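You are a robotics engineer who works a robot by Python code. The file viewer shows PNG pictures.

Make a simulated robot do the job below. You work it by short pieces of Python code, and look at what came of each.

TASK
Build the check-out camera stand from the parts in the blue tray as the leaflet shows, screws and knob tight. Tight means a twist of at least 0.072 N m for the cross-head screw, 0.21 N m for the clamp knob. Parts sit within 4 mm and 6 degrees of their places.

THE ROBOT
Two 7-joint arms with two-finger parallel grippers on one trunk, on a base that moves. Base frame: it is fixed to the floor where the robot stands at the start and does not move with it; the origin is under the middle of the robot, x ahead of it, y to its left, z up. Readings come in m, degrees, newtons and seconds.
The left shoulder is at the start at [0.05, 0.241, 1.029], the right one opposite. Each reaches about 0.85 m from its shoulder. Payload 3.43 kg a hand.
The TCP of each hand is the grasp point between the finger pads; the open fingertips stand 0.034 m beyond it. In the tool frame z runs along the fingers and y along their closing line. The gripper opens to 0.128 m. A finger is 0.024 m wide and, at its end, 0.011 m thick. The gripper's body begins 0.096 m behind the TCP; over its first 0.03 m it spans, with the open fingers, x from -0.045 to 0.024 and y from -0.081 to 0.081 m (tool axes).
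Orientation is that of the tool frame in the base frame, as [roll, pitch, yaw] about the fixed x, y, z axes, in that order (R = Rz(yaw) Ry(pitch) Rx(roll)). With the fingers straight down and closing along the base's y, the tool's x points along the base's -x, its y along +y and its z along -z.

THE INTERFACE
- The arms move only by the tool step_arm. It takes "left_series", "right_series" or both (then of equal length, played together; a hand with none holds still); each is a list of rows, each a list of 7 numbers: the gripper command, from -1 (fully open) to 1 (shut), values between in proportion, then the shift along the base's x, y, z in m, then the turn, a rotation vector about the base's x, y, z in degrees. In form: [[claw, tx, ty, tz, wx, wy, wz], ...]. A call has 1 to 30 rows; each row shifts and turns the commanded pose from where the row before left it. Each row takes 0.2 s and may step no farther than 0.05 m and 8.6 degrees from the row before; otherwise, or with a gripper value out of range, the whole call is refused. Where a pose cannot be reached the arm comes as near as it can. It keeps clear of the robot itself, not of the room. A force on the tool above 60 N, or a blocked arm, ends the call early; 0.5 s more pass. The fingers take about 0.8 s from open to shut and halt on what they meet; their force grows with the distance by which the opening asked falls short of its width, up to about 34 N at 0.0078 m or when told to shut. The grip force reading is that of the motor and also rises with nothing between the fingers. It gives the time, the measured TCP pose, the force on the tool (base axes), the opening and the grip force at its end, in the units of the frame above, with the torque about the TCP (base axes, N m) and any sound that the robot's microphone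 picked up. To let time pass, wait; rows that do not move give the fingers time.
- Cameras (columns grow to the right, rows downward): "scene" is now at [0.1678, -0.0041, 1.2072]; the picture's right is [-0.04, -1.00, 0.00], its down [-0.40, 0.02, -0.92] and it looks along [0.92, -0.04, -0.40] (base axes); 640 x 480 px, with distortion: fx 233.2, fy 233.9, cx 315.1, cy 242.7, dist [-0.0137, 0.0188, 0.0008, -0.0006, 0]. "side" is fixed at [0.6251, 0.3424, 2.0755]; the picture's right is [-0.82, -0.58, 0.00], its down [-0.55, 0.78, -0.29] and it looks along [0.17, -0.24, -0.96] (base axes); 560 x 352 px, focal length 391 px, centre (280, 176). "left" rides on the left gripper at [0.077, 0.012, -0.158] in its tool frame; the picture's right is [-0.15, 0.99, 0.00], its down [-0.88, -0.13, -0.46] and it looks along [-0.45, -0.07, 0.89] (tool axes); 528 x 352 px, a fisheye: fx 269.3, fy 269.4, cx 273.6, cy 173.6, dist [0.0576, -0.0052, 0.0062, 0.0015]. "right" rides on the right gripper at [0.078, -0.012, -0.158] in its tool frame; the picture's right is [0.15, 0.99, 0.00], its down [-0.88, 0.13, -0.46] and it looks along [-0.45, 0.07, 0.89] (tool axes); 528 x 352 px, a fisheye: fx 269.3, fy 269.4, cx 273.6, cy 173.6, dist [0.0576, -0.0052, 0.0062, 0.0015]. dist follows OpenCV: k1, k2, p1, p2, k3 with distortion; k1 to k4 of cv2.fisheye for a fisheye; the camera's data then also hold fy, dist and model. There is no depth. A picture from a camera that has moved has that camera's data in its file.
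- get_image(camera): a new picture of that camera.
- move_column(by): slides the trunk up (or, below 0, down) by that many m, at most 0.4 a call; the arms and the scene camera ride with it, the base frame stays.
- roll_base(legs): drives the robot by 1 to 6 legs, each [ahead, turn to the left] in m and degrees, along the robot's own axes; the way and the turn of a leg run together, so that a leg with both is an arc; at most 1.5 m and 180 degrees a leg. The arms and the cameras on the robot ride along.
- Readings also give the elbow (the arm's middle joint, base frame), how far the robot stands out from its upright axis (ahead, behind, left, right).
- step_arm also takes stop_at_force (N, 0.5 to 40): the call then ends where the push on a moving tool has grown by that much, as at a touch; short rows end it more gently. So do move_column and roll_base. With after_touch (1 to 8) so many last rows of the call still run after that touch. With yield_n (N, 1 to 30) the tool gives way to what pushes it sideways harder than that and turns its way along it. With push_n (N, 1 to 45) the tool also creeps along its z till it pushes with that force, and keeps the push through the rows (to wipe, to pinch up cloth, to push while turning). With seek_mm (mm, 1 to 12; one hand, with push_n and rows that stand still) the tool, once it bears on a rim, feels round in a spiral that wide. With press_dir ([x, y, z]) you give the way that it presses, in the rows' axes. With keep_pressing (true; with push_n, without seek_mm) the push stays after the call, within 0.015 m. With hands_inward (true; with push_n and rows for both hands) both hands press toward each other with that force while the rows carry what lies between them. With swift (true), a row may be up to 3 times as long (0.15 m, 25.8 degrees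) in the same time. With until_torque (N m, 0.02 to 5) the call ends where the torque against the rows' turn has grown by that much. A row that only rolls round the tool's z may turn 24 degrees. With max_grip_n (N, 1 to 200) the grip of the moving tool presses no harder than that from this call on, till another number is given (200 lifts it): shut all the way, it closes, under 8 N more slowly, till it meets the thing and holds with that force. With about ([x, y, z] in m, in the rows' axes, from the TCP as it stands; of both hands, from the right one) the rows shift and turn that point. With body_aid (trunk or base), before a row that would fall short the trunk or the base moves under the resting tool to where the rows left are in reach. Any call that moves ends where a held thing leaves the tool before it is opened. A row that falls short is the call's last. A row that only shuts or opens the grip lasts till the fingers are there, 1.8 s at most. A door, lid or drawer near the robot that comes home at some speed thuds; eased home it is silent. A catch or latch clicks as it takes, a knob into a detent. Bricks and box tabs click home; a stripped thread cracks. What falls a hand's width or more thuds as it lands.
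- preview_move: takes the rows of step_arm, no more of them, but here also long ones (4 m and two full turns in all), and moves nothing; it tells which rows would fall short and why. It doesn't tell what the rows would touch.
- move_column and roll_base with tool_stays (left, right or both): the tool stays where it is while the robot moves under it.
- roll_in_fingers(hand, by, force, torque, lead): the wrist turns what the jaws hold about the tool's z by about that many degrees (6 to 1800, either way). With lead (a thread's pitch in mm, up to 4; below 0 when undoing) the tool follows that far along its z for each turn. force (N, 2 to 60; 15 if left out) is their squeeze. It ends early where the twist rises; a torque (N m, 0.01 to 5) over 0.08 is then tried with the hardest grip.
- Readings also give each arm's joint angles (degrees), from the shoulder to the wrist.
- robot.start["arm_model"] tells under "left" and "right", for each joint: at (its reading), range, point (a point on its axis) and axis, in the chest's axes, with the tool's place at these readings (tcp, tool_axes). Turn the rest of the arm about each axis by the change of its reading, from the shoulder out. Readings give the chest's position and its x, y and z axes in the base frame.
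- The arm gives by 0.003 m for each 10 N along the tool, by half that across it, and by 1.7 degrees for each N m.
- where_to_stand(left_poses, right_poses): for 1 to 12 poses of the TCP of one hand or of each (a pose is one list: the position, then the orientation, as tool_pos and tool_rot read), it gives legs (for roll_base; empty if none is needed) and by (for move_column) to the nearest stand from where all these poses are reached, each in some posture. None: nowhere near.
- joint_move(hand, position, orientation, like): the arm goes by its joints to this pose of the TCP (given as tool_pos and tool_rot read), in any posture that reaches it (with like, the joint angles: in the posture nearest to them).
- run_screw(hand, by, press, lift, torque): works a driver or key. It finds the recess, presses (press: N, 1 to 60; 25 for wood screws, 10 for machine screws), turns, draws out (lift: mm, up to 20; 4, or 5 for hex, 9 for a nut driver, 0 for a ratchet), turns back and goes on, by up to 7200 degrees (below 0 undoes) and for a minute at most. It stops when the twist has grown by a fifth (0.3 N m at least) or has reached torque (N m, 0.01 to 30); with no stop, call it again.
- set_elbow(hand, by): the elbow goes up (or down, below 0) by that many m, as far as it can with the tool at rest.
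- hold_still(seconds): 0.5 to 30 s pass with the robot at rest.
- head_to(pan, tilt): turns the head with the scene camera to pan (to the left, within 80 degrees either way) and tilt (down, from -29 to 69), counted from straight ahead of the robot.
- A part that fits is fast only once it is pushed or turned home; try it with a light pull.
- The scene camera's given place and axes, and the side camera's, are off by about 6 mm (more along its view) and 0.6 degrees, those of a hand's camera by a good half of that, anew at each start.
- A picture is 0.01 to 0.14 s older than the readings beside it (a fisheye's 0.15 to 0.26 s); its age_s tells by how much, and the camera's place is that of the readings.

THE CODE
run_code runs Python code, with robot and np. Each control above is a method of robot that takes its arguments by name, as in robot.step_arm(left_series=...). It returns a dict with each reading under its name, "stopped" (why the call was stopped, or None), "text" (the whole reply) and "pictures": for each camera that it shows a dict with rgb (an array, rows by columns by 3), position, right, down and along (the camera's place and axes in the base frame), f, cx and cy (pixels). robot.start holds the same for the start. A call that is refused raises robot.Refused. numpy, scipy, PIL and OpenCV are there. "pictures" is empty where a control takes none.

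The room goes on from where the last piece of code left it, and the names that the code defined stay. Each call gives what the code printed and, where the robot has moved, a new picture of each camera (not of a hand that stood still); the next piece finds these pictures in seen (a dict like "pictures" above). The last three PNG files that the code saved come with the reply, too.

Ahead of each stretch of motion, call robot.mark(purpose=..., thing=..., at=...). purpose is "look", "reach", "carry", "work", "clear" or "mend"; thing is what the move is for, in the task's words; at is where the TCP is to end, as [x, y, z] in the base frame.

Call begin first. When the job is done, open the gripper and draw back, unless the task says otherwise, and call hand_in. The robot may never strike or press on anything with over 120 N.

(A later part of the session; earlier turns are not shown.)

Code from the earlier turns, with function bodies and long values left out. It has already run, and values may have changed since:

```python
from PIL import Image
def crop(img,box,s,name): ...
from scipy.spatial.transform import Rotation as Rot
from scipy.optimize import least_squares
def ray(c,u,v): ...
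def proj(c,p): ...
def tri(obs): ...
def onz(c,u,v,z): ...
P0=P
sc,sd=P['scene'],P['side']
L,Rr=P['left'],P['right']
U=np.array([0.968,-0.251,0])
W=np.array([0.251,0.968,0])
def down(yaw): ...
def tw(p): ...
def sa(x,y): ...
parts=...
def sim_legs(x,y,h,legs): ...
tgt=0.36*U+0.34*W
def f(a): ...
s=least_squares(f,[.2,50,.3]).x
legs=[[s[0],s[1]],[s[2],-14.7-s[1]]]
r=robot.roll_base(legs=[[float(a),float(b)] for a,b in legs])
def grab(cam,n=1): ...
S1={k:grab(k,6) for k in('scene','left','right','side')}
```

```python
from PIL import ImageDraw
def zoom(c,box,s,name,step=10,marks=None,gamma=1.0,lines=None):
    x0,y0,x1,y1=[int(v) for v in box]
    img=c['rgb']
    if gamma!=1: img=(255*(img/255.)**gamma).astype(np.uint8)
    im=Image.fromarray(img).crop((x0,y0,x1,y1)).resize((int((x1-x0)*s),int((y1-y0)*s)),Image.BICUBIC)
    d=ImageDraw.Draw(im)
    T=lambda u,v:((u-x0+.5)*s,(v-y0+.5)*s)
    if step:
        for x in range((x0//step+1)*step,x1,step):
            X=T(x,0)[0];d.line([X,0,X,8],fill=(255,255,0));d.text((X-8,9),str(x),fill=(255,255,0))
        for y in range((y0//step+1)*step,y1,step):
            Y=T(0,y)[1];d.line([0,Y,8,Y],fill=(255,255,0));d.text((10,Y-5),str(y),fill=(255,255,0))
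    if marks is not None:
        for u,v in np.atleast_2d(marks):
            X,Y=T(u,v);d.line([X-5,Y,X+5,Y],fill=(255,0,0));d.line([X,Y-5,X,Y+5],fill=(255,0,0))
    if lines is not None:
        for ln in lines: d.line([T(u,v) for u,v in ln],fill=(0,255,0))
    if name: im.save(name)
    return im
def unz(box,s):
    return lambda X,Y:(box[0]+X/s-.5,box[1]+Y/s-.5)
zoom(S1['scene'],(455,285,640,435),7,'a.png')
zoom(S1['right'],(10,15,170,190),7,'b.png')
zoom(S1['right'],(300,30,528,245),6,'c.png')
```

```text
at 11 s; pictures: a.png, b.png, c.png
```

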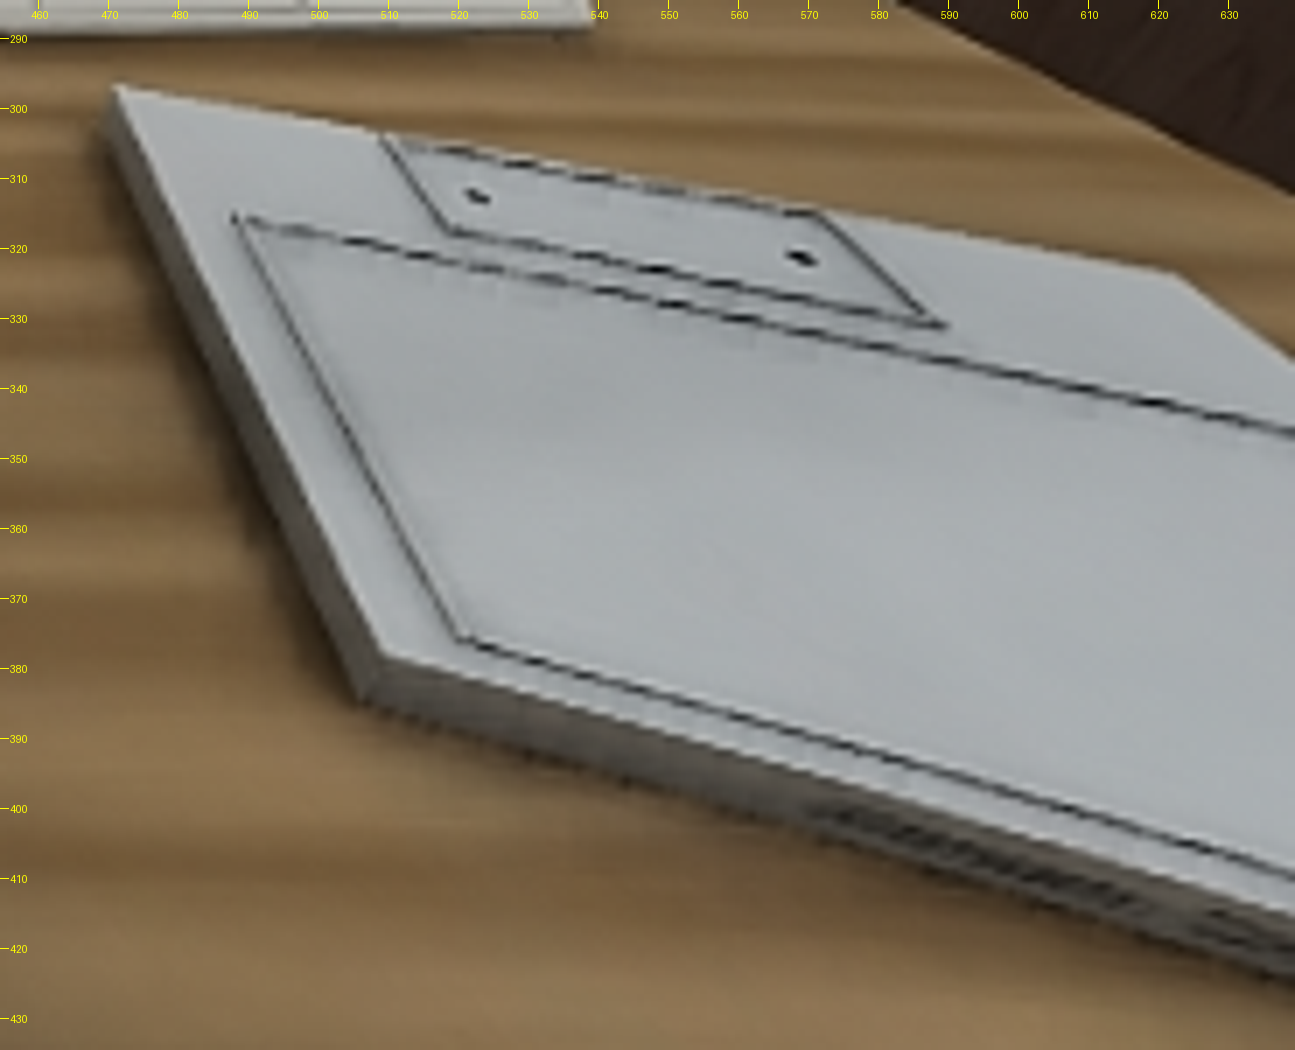

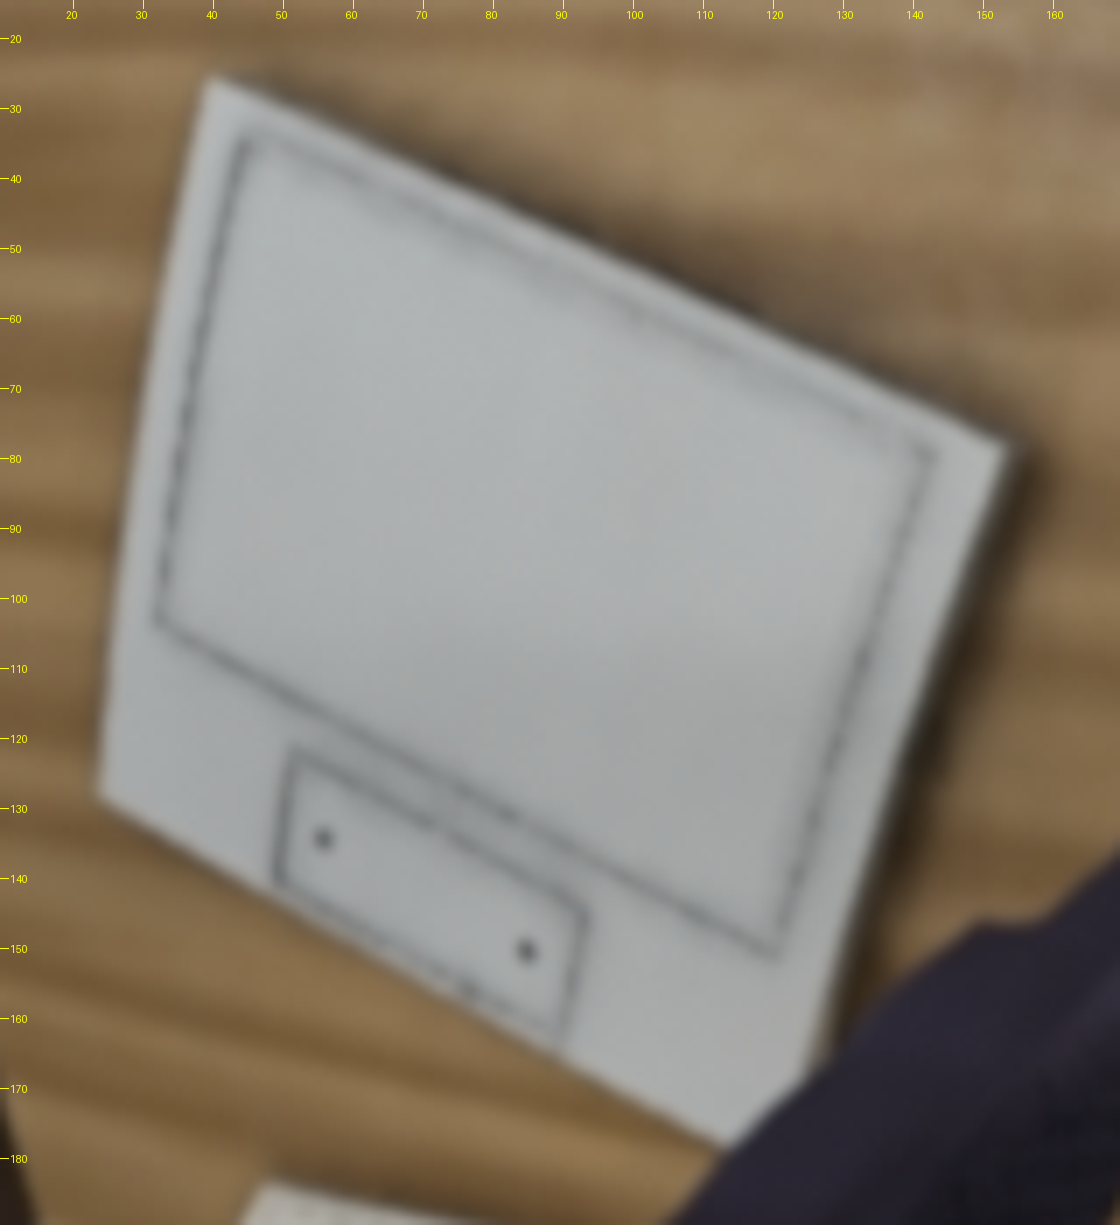

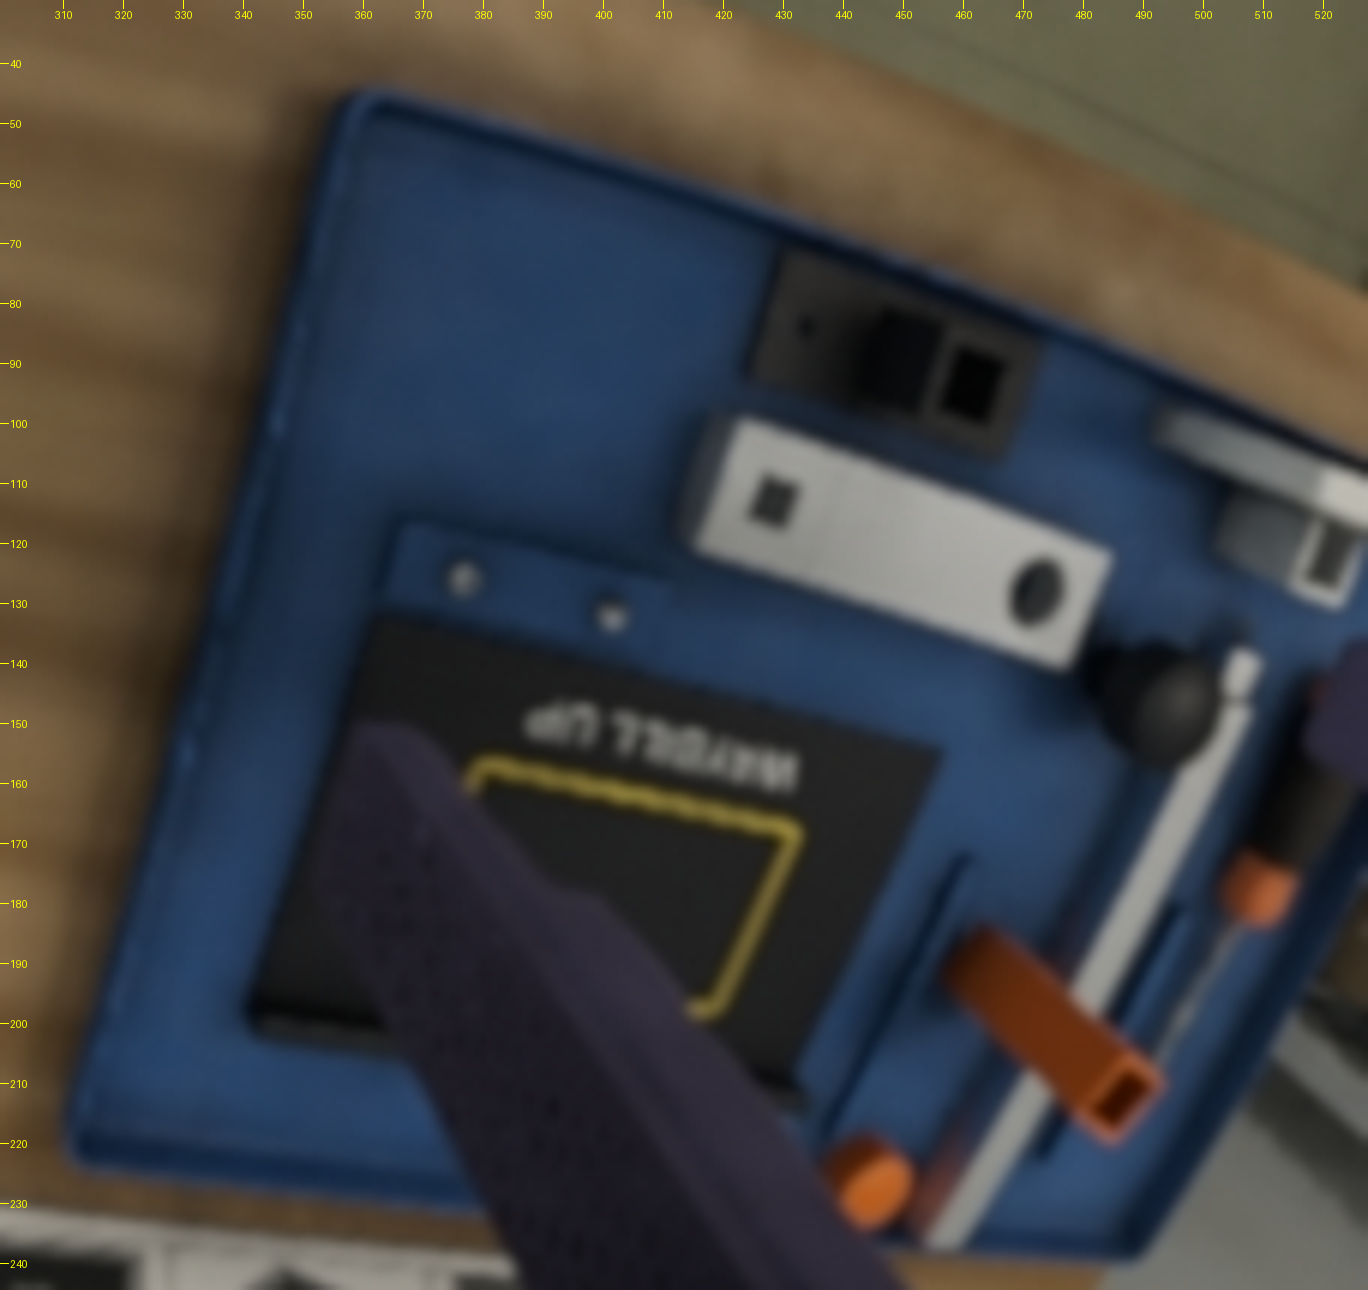

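```python
VIEWS={};OBS={}
def addview(n,cam,c): VIEWS[n]=(cam,c)
def addobs(n,box,s,d,sig=0.4):
    f=unz(box,s)
    for k,(X,Y) in d.items(): OBS[(n,k)]=(*f(X,Y),sig)
CAL={k:np.zeros(6) for k in('scene','side','left','right')}
def fix(cam,c,cal=None):
    x=(cal or CAL)[cam]
    M=np.stack([c['right'],c['down'],c['along']],1).astype(float)
    u_,_,vt=np.linalg.svd(M);M=u_@vt
    M2=M@Rot.from_rotvec(x[3:]).as_matrix()
    d=dict(c);d['position']=np.array(c['position'])+M@x[:3];d['right'],d['down'],d['along']=M2.T
    return d
def V(n): return fix(*VIEWS[n])
PTS={};ZPRI={};EXTRA=[]
def BA(verbose=True):
    names=sorted({k for (_,k) in OBS if sum(1 for (_,kk) in OBS if kk==k)>=2})
    x0=[tri([(V(n),*OBS[(n,kk)][:2]) for (n,kk) in OBS if kk==k])[0] for k in names]
    cams=list(CAL);idx={k:i for i,k in enumerate(names)}
    byv={}
    for (n,k),o in OBS.items():
        if k in idx: byv.setdefault(n,[]).append((idx[k],o,k))
    def res(x,det=False):
        cal={c:x[6*i:6*i+6] for i,c in enumerate(cams)};X=x[24:].reshape(-1,3);r=[];dd={}
        for n,l in byv.items():
            c=fix(*VIEWS[n],cal);o=np.array([a[1] for a in l]);e=np.atleast_2d(proj(c,X[[a[0] for a in l]]))-o[:,:2]
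            r.append((e/o[:,2:]).ravel());dd[n]=[(a[2],ee) for a,ee in zip(l,e)]
        for c in cams:
            s=1 if c in('scene','side') else .55
            r.append(cal[c]/(s*np.array([.004,.004,.007,.007,.007,.007])))
        for k,(z,sg) in ZPRI.items():
            if k in idx: r.append([(X[idx[k],2]-z)/sg])
        for fn in EXTRA: r.append(np.ravel(fn(cal,{k:X[i] for k,i in idx.items()})))
        return dd if det else np.concatenate(r)
    s=least_squares(res,np.concatenate([np.concatenate([CAL[c] for c in cams]),np.ravel(x0)]),loss='soft_l1',f_scale=2,x_scale=0.001)
    for i,c in enumerate(cams): CAL[c]=s.x[6*i:6*i+6]
    for k,i in idx.items(): PTS[k]=s.x[24+3*i:27+3*i]
    if verbose:
        for c in cams: print(c,CAL[c][:3]*1000,np.degrees(CAL[c][3:]))
        for n,l in res(s.x,True).items(): print(n,'rms %.2f'%np.sqrt(np.mean([e@e for _,e in l])),[(k,e.round(1)) for k,e in l if np.hypot(*e)>1])
for k in S1: addview(k+'1',k,S1[k])
addview('scene0','scene',P0['scene']);addview('side0','side',P0['side'])
addobs('scene1',(455,285),7,dict(pBL=(114,86),pBR=(1177,272),pFL=(383,654),hL=(477,196),hR=(801,258),moFL=(459,638),moBL=(237,218),foFL=(448,232),foFR=(938,325),foBL=(383,137),foBR=(818,213)))
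addobs('right1',(10,15),7,dict(pFR=(208,76),pFL=(1010,445),pBR=(97,797),hR=(323,839),hL=(526,951),moFL=(935,455),moBL=(776,957),foFR=(293,752),foFL=(587,913),foBR=(277,880),foBL=(562,1040)))
addobs('side0',(300,40),7,dict(pBL=(108,297),pBR=(588,139),pFR=(778,512),pFL=(281,686),hL=(303,287),hR=(443,241)))
addobs('scene0',(350,230),7,dict(pBL=(258,105),pBR=(847,233),pFR=(838,494),pFL=(106,287),hR=(605,205),hL=(431,164)))
addobs('scene1',(0,285),4.5,dict(aFL=(538,451),aFR=(1003,450),aNR=(955,574),aNL=(428,583),yFL=(942,160),yFR=(1203,160),yNR=(1173,279),yNL=(874,280),sL=(1076,388),sR=(1213,386),fhL=(555,748),fhR=(843,731),mNL=(699,368),knob=(788,60)))
addobs('left1',(150,45),5,dict(aNR=(286,333),aNL=(809,280),aFL=(817,411),aFR=(310,461),yNR=(261,686),yNL=(617,652),yFL=(639,826),yFR=(305,853),sL=(279,535),fhR=(337,214),fhL=(591,177),mNL=(750,527),knob=(923,943)))
addobs('right1',(300,30),6,dict(aNR=(741,415),aNL=(1113,554),aFL=(1068,671),aFR=(693,547),yNR=(480,764),yNL=(799,830),yFL=(716,1012),sR=(464,578),sL=(612,616),fhR=(806,327),mNL=(943,749),knob=(878,1190)))
addobs('side0',(40,40),4,dict(aFR=(778,740),aNR=(808,781),aNL=(643,907),aFL=(612,864),yFL=(577,660),yFR=(703,564),yNR=(753,635),yNL=(629,729),sL=(773,702),sR=(824,662),knob=(423,678)))
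BA()
for k,p in PTS.items(): print(k,p,tw(p))
```

```text
scene [ 2.6851 -5.0184  2.3657] [ 0.1064  0.1088 -0.1726]
side [-0.6117 -0.0415  0.1901] [-0.1823 -0.054  -0.1611]
left [-0.2811 -1.4706  1.6872] [0.0629 0.0831 0.015 ]
right [1.0524 0.5013 0.6481] [ 0.0273 -0.0308  0.0278]
scene1 rms 0.24 []
right1 rms 0.31 []
side0 rms 0.31 []
scene0 rms 0.20 []
left1 rms 0.25 []
aFL [0.905  0.4067 0.8742] [0.774  0.6208 0.8742]
aFR [0.8614 0.2581 0.8723] [0.7691 0.466  0.8723]
aNL [0.8665 0.4171 0.8745] [0.734  0.6213 0.8745]
aNR [0.8228 0.2692 0.8736] [0.7289 0.4671 0.8736]
fhL [0.8173 0.3695 0.8612] [0.6984 0.5628 0.8612]
fhR [0.7979 0.2963 0.8611] [0.698  0.4871 0.8611]
foBL [ 0.8849 -0.356   0.8736] [ 0.946  -0.1225  0.8736]
foBR [ 0.8237 -0.4419  0.8756] [ 0.9083 -0.221   0.8756]
foFL [ 0.8502 -0.3361  0.8689] [ 0.9074 -0.1119  0.8689]
foFR [ 0.7884 -0.4241  0.8706] [ 0.8696 -0.2127  0.8706]
hL [ 0.8582 -0.3594  0.8714] [ 0.921  -0.1325  0.8714]
hR [ 0.8154 -0.4223  0.8708] [ 0.8953 -0.2041  0.8708]
knob [1.1141 0.3808 0.8751] [0.9829 0.6482 0.8751]
mNL [0.9395 0.3742 0.8579] [0.8156 0.5981 0.8579]
moBL [ 0.8694 -0.2762  0.8718] [ 0.9109 -0.0491  0.8718]
moFL [ 0.7503 -0.1947  0.8712] [ 0.7752 -0.0002  0.8712]
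pBL [ 0.9337 -0.3003  0.8701] [ 0.9792 -0.0563  0.8701]
pBR [ 0.7873 -0.516   0.8703] [ 0.8916 -0.3019  0.8703]
pFL [ 0.752  -0.1755  0.8702] [0.772  0.0188 0.8702]
pFR [ 0.6056 -0.3904  0.8711] [ 0.6843 -0.2259  0.8711]
sL [0.8821 0.2354 0.8682] [0.7948 0.4493 0.8682]
sR [0.8692 0.1875 0.8679] [0.7943 0.3996 0.8679]
yFL [1.0323 0.2991 0.8604] [0.9241 0.5487 0.8604]
yFR [0.9989 0.1795 0.8599] [0.9219 0.4245 0.8599]
yNL [0.9639 0.318  0.8605] [0.8532 0.5498 0.8605]
yNR [0.9309 0.1992 0.8599] [0.8511 0.4265 0.8599]
at 11 s; pictures: none, as the robot has not moved
```

```python
AM=robot.start['arm_model']
def fk(h,q,chest_p,chest_R):
    m=AM[h];R=np.eye(3);t=np.zeros(3);pts=[]
    for i in range(7):
        a=np.array(m['axis'][i]);p=np.array(m['point'][i]);pts.append(chest_p+chest_R@(R@p+t))
        Ri=Rot.from_rotvec(a/np.linalg.norm(a)*np.radians(q[i]-m['at'][i])).as_matrix()
        t=R@(p-Ri@p)+t;R=R@Ri
    return chest_p+chest_R@(R@np.array(m['tcp'])+t),chest_R@R@np.array(m['tool_axes']).T,np.array(pts)
def ik(h,p,R,q0,cp,cR,wq=0.0005):
    rg=np.array(AM[h]['range']);q0=np.clip(q0,rg[:,0]+.01,rg[:,1]-.01)
    def f(q):
        a,b,_=fk(h,q,cp,cR);return np.concatenate([(a-p)*10,Rot.from_matrix(b@R.T).as_rotvec()*2,wq*np.radians(q-q0)*10])
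    s=least_squares(f,q0,bounds=(rg[:,0],rg[:,1]));a,b,pts=fk(h,s.x,cp,cR)
    return s.x,np.linalg.norm(a-p),np.degrees(Rot.from_matrix(b@R.T).magnitude()),pts
def Rz(d): return Rot.from_euler('z',d,degrees=True).as_matrix()
def RD(yaw): return Rz(yaw)@np.diag([-1.,1,-1])   # fingers down, camera toward -heading
def Rv(ax,d): ax=np.array(ax,float);return Rot.from_rotvec(ax/np.linalg.norm(ax)*np.radians(d)).as_matrix()
def wt(u,w,z): return u*U+w*W+np.array([0,0,z])
ST={}
def upd(r):
    for k,v in r.items():
        if k not in('pictures',): ST[k]=v
    return r
def pose(h): return np.array(ST[h+'_tool_pos']),Rot.from_euler('xyz',ST[h+'_tool_rot'],degrees=True).as_matrix()
def chest(): return np.array(ST['chest position']),np.array(ST['chest axes']).T
upd(r)
GR={'left':-1.,'right':-1.}
def gap2g(g): return float(np.clip(1-2*g/0.128,-1,1))
from scipy.spatial.transform import Slerp
def plan(h,wps,v=0.04,w=7.,n=None,g=None,gspan=(0,.7),start=None,blend=True):
    # wps: list of (p,R); smooth path from the present pose; returns absolute poses
    p0,R0=start or pose(h)
    ps=[p0]+[np.array(a,float) for a,_ in wps];Rs=[R0]
    for _,b in wps: Rs.append(Rs[-1] if b is None else b)
    d=[max(np.linalg.norm(ps[i+1]-ps[i])/v,np.degrees(Rot.from_matrix(Rs[i+1]@Rs[i].T).magnitude())/w,1e-3) for i in range(len(wps))]
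    T=np.concatenate([[0],np.cumsum(d)]);N=n or int(np.ceil(T[-1]*1.25+1))
    tt=np.linspace(0,1,N*20+1);a=min(.5,max(.2,1.5/N));vel=np.minimum(1,np.minimum(tt,1-tt)/a);s=np.cumsum(vel);s=(s-s[0])/(s[-1]-s[0]);s=s[20::20]*T[-1]
    sl=Slerp(T,Rot.from_matrix(Rs));P_=np.array(ps)
    pp=np.stack([np.interp(s,T,P_[:,k]) for k in range(3)],1);RR=sl(np.clip(s,0,T[-1])).as_matrix()
    if blend and len(wps)>1 and N>3:
        q=np.vstack([p0,pp]);q[1:-1]=.25*q[:-2]+.5*q[1:-1]+.25*q[2:];pp=q[1:]
    g0=GR[h];g1=g0 if g is None else g
    gs=g0+(g1-g0)*np.clip((np.arange(1,N+1)/N-gspan[0])/(gspan[1]-gspan[0]),0,1)
    rows=[];pl,Rl=p0,R0
    for p,R,gg in zip(pp,RR,gs):
        rows.append([float(gg),*map(float,p-pl),*map(float,np.degrees(Rot.from_matrix(R@Rl.T).as_rotvec()))]);pl,Rl=p,R
    return rows
def brief(r,hs=('left','right')):
    o=['t %.1f'%r['t']]
    for h in hs:
        o.append(f"{h}: p {r[h+'_tool_pos']} tw {tw(r[h+'_tool_pos'])} rot {r[h+'_tool_rot']} F {r[h+'_wrist_force']} T {r[h+'_wrist_torque']} gap {r[h+'_finger_gap']} gf {r[h+'_grasp_force']}\n   q {r[h+'_joint angles']} elbow {r[h+'_elbow']}")
    extra=[l for l in r['text'].split('\n') if not any(l.startswith(k) for k in('t:','left_','right_','trunk travel','robot x','stands out','chest ','head pan'))]
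    print('\n'.join(o+extra))
def run(left=None,right=None,quiet=False,**kw):
    n=max(len(left or []),len(right or []));hs=[]
    ser={}
    for h,rows in(('left',left),('right',right)):
        if rows:
            rows=list(rows)+[[rows[-1][0],0,0,0,0,0,0]]*(n-len(rows));ser[h]=rows;hs.append(h)
    for i in range(0,n,30):
        r=upd(robot.step_arm(**{h+'_series':ser[h][i:i+30] for h in hs},**kw))
        for h in hs: GR[h]=ser[h][min(n,i+30)-1][0]
        if r['stopped']: break
    if not quiet: brief(r,hs)
    return r
def prev(left=None,right=None):
    n=max(len(left or []),len(right or []));ser={}
    for h,rows in(('left',left),('right',right)):
        if rows: ser[h+'_series']=(list(rows)+[[rows[-1][0],0,0,0,0,0,0]]*(n-len(rows)))[:30]
    print(n,'rows:',robot.preview_move(**ser)['text'])
def mark(p,t,at): robot.mark(purpose=p,thing=t,at=[float(x) for x in at])
cp,cR=chest()
for h in('left','right'): print(fk(h,ST[h+'_joint angles'],cp,cR)[0],ST[h+'_tool_pos'])
for hd in(-13.5,2):
  cp2=cp+[0,0,.15];cR2=Rz(hd);q=np.array(ST['right_joint angles'])
  print('heading',hd)
  for nm,p,y in[('foot',wt(.698,.525,.90),-14.5),('mid',wt(.8,.2,.95),-24),('plate',wt(.908,-.168,.915),-34),('hR',wt(.895,-.204,.91),-34),('drv',wt(.895,-.204,1.06),-34),('scr',wt(.795,.45,.9),-14.5)]:
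    q,e,er,pts=ik('right',p,RD(y),q,cp2,cR2);print(nm,q.round(0),round(e,4),round(er,1),tw(pts[3]))
```

```text
[0.8475 0.3675 1.1033] [0.8476, 0.3683, 1.1036]
[0.8061 0.0144 1.1363] [0.8068, 0.0129, 1.1348]
heading -13.5
foot [ 101.  -22. -109.   71.  -73.   72.  -90.] 0.0 0.0 [0.6808 0.238  1.2239]
mid [ 112.   33. -117.  104.  -75.   72. -105.] 0.0 0.0 [ 0.6626 -0.0533  1.272 ]
plate [ 100.   52. -119.   51.  -72.   78. -164.] 0.0 0.0 [ 0.6145 -0.1327  1.2059]
hR [  99.   54. -119.   48.  -71.   78. -169.] 0.0 0.0 [ 0.6062 -0.1404  1.2006]
drv [ 115.   51. -118.   41.  -73.   96. -172.] 0.0 0.0 [ 0.6067 -0.1272  1.2586]
scr [  99.  -10. -111.   69.  -73.   73. -104.] 0.0 0.0 [0.7053 0.1756 1.22  ]
heading 2
foot [ 101.   -4. -109.   88.  -78.   71.  -76.] 0.0 0.0 [0.75   0.2443 1.2302]
mid [ 113.   59. -116.  120.  -83.   79.  -96.] 0.0 0.0 [ 0.7002 -0.0785  1.2396]
plate [ 111.   83. -120.   69.  -84.   82. -159.] 0.0 0.0 [ 0.6099 -0.1564  1.189 ]
hR [ 110.   85. -120.   65.  -84.   82. -165.] 0.0 0.0 [ 0.5998 -0.1614  1.1847]
drv [ 127.   81. -111.   60.  -93.  106. -166.] 0.0 0.0 [ 0.6103 -0.1543  1.2128]
scr [  94.   14. -103.   88.  -86.   78.  -89.] 0.0 0.0 [0.778  0.1556 1.1946]
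at 11 s; pictures: none, as the robot has not moved
```

```python
def toolpts(h,pts,st=None):
    p,R=st or pose(h);return p+np.atleast_2d(pts)@R.T
def fingerlines(c,h,gap,st=None):
    out=[]
    for s in(-1,1):
        for x in(-.012,.012):
            for y in(gap/2,gap/2+.011):
                out.append(proj(c,toolpts(h,[[x,s*y,z] for z in(.034,0,-.034)],st)))
        out.append(proj(c,toolpts(h,[[x,s*y,.034] for x,y in[(-.012,gap/2),(.012,gap/2),(.012,gap/2+.011),(-.012,gap/2+.011),(-.012,gap/2)]],st)))
    return out
c=V('scene1')
zoom(c,(325,80,540,260),6,'a.png',lines=fingerlines(c,'right',.128),gamma=.6)
zoom(c,(60,120,180,310),6,'b.png',lines=fingerlines(c,'left',.128),gamma=.6)
c=V('right1')
zoom(c,(60,100,480,280),3.5,'c.png',lines=fingerlines(c,'right',.128),gamma=.6,step=20)
```

```text
at 11 s; pictures: a.png, b.png, c.png
```

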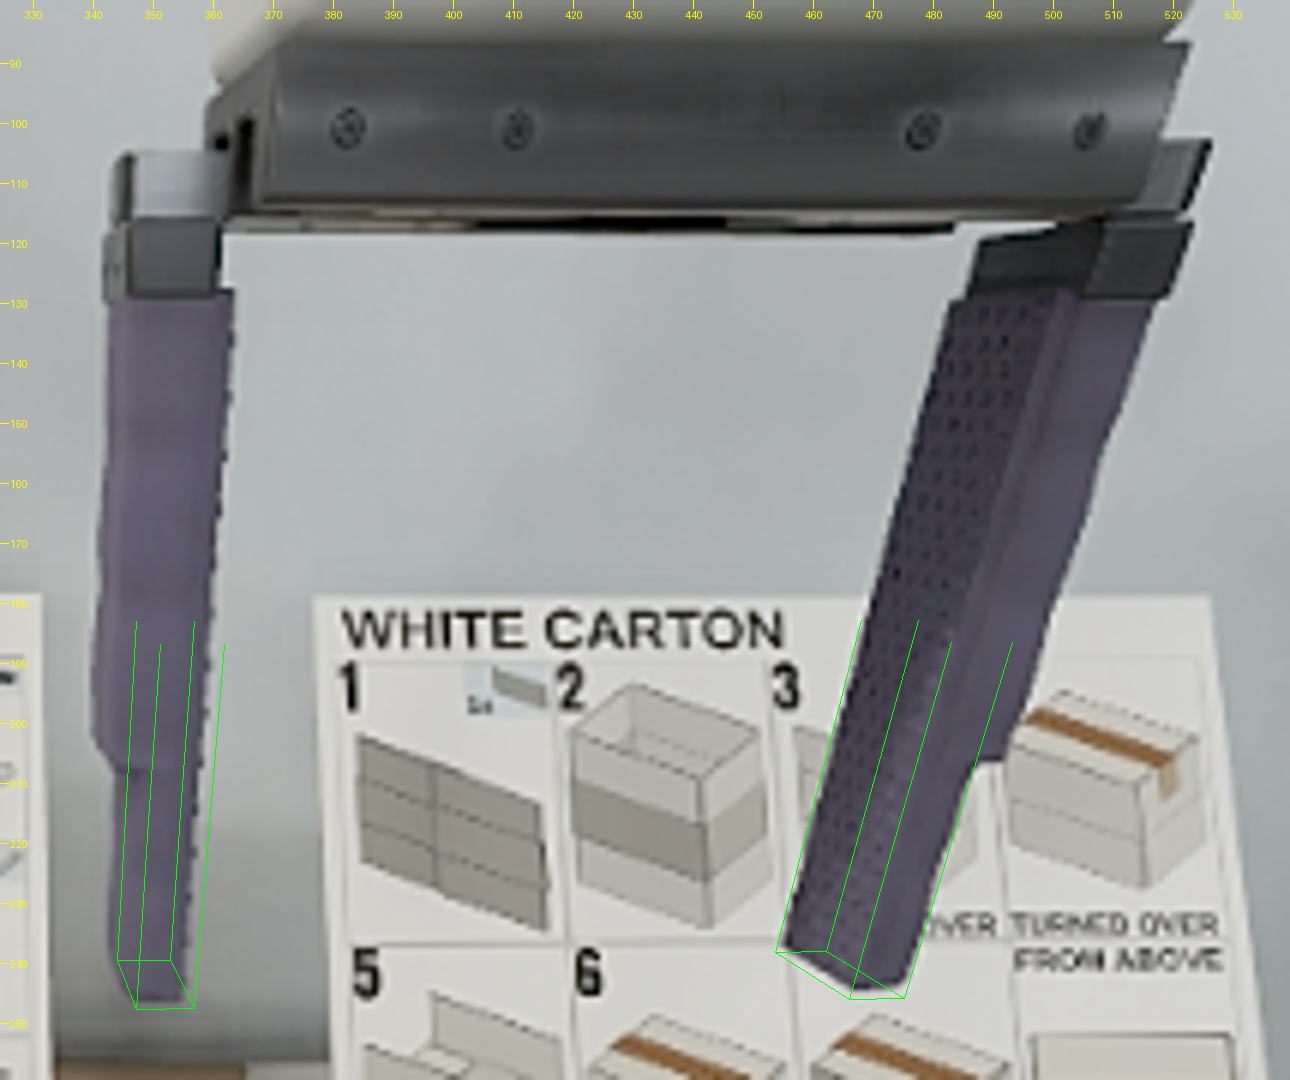

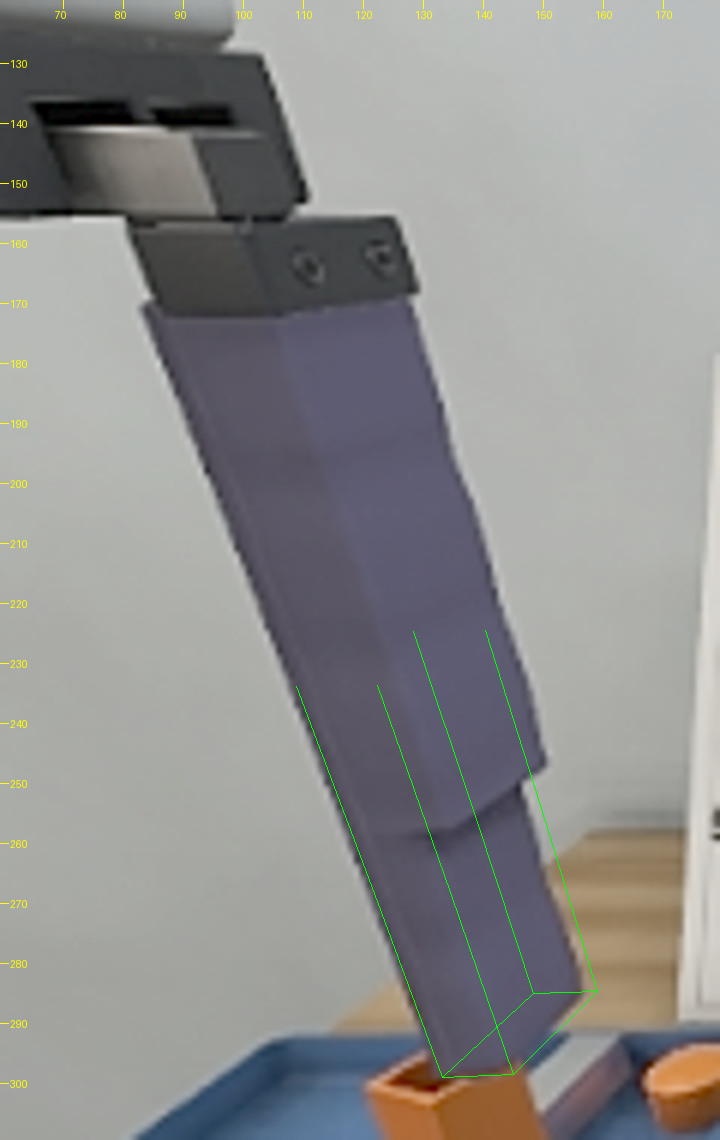

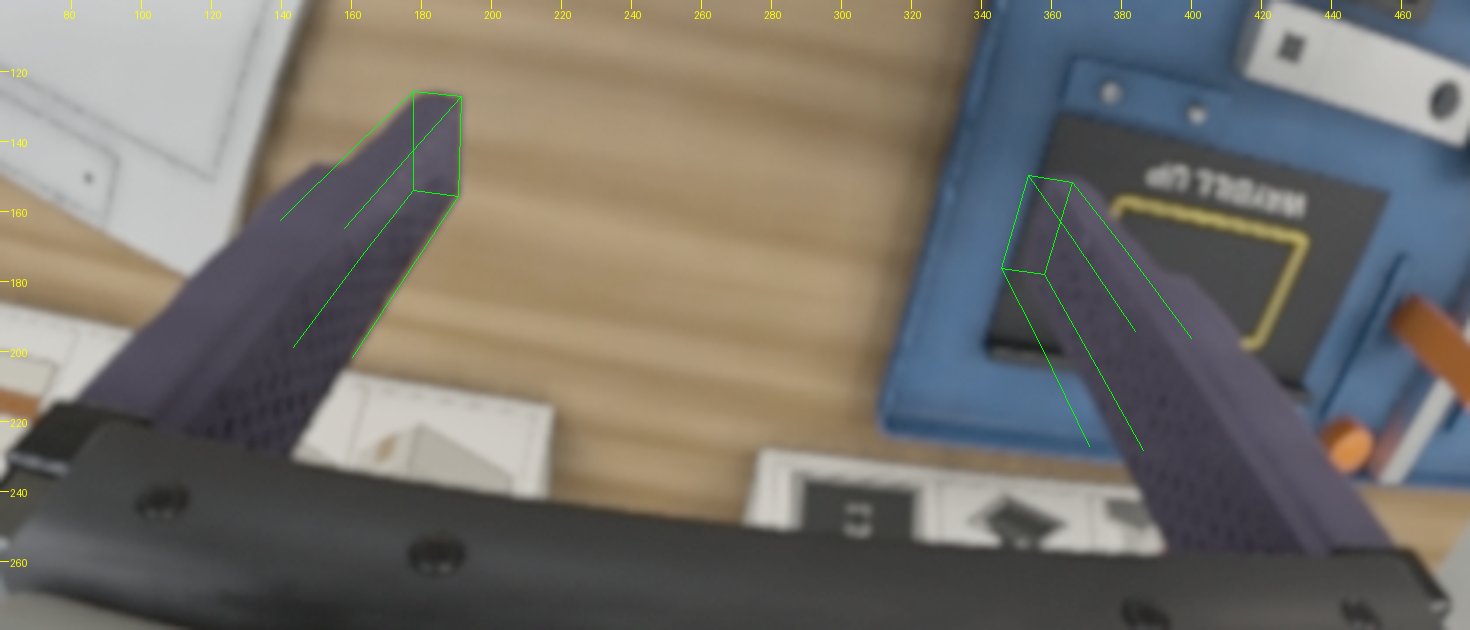

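```python
mark('reach','foot (column socket) in the tray',wt(.698,.525,.90))
r=upd(robot.move_column(by=0.15));brief(r)
r=upd(robot.roll_base(legs=[[0,15.5]]));brief(r);print(r['robot x, y, heading'],r['chest position'],r['stands out'])
r=upd(robot.head_to(pan=-5,tilt=52));print(r['head pan, tilt'])
```

```text
t 13.3
left: p [0.8487, 0.3671, 1.2522] tw [0.7294 0.5684 1.2522] rot [-180.0, 0.0, 166.6] F [-0.5, -0.3, -0.5] T [0.01, 0.0, 0.02] gap 0.128 gf 0.1
   q [136.2, 42.9, -94.1, 91.9, 126.9, -115.0, 56.3] elbow [0.7403, 0.6124, 1.3538]
right: p [0.8058, 0.0142, 1.2849] tw [0.7765 0.216  1.2849] rot [-180.0, -0.1, 166.4] F [-0.5, 0.3, 0.1] T [-0.02, -0.01, 0.01] gap 0.128 gf 0.0
   q [134.4, 22.5, -92.8, 71.6, -53.4, 115.1, -123.5] elbow [0.5982, -0.159, 1.3825]
stops so far: 1
t 15.0
left: p [0.7982, 0.4728, 1.2543] tw [0.654  0.658  1.2543] rot [-180.0, 0.1, -178.3] F [0.2, -0.2, -0.1] T [-0.01, 0.02, 0.02] gap 0.128 gf 0.0
   q [136.2, 43.0, -94.0, 92.0, 126.9, -115.1, 56.4] elbow [0.6315, 0.6841, 1.3519]
right: p [0.8507, 0.1225, 1.2864] tw [0.7927 0.3321 1.2864] rot [-179.9, 0.0, -178.4] F [-0.1, -0.5, -0.2] T [0.01, -0.01, -0.03] gap 0.128 gf 0.0
   q [134.4, 22.4, -92.8, 71.4, -53.4, 115.2, -123.6] elbow [0.6975, -0.0941, 1.3848]
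stops so far: 1
[0.4273, 0.2357, 1.6] [0.4253, 0.2377, 1.1777] [0.469, 0.28, 0.502, 0.404]
[-5.0, 52.0]
at 16 s; pictures: scene, right, left, side
```

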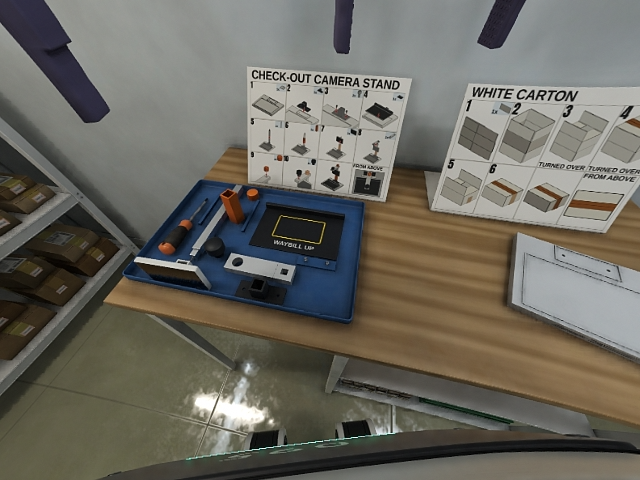

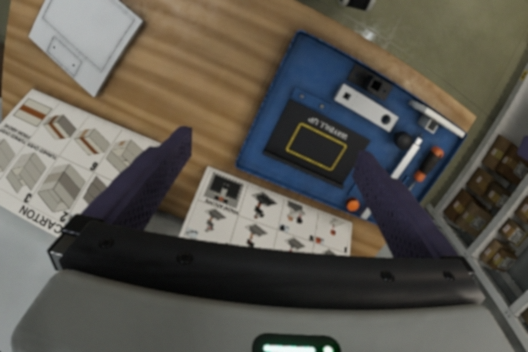

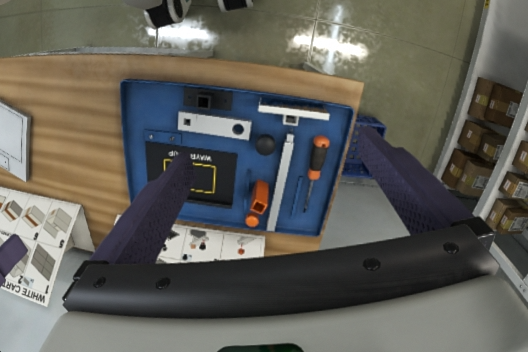

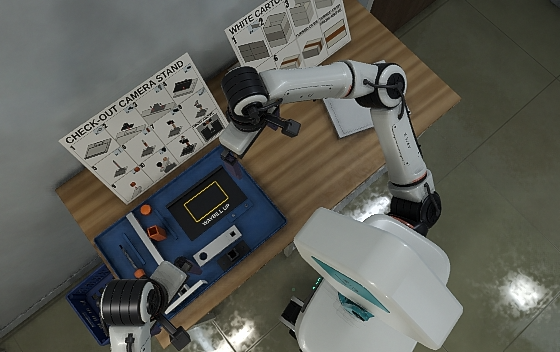

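```python
def snap(tag,cams=('scene','left','right','side'),n=4):
    for k in cams: addview(k+tag,k,grab(k,n))
snap('2')
allp=np.array(list(PTS.values()))
zoom(V('scene2'),(115,170,375,330),5.5,'a.png',marks=proj(V('scene2'),allp),gamma=.7)
zoom(V('left2'),(115,70,370,245),5.5,'b.png',marks=proj(V('left2'),allp),gamma=.7)
zoom(V('scene2'),(490,220,640,370),7,'c.png',marks=proj(V('scene2'),allp))
YF=-14.5-180
rr=plan('right',[(wt(.74,.44,1.10),RD(-95)),(wt(.698,.525,.985),RD(YF))],g=gap2g(.06))
ll=plan('left',[(wt(.76,.80,1.15),RD(-14.5))],n=14)
prev(ll,rr)
```

```text
37 rows: every row is in reach
at 16 s; pictures: scene, side, a.png, b.png, c.png
```

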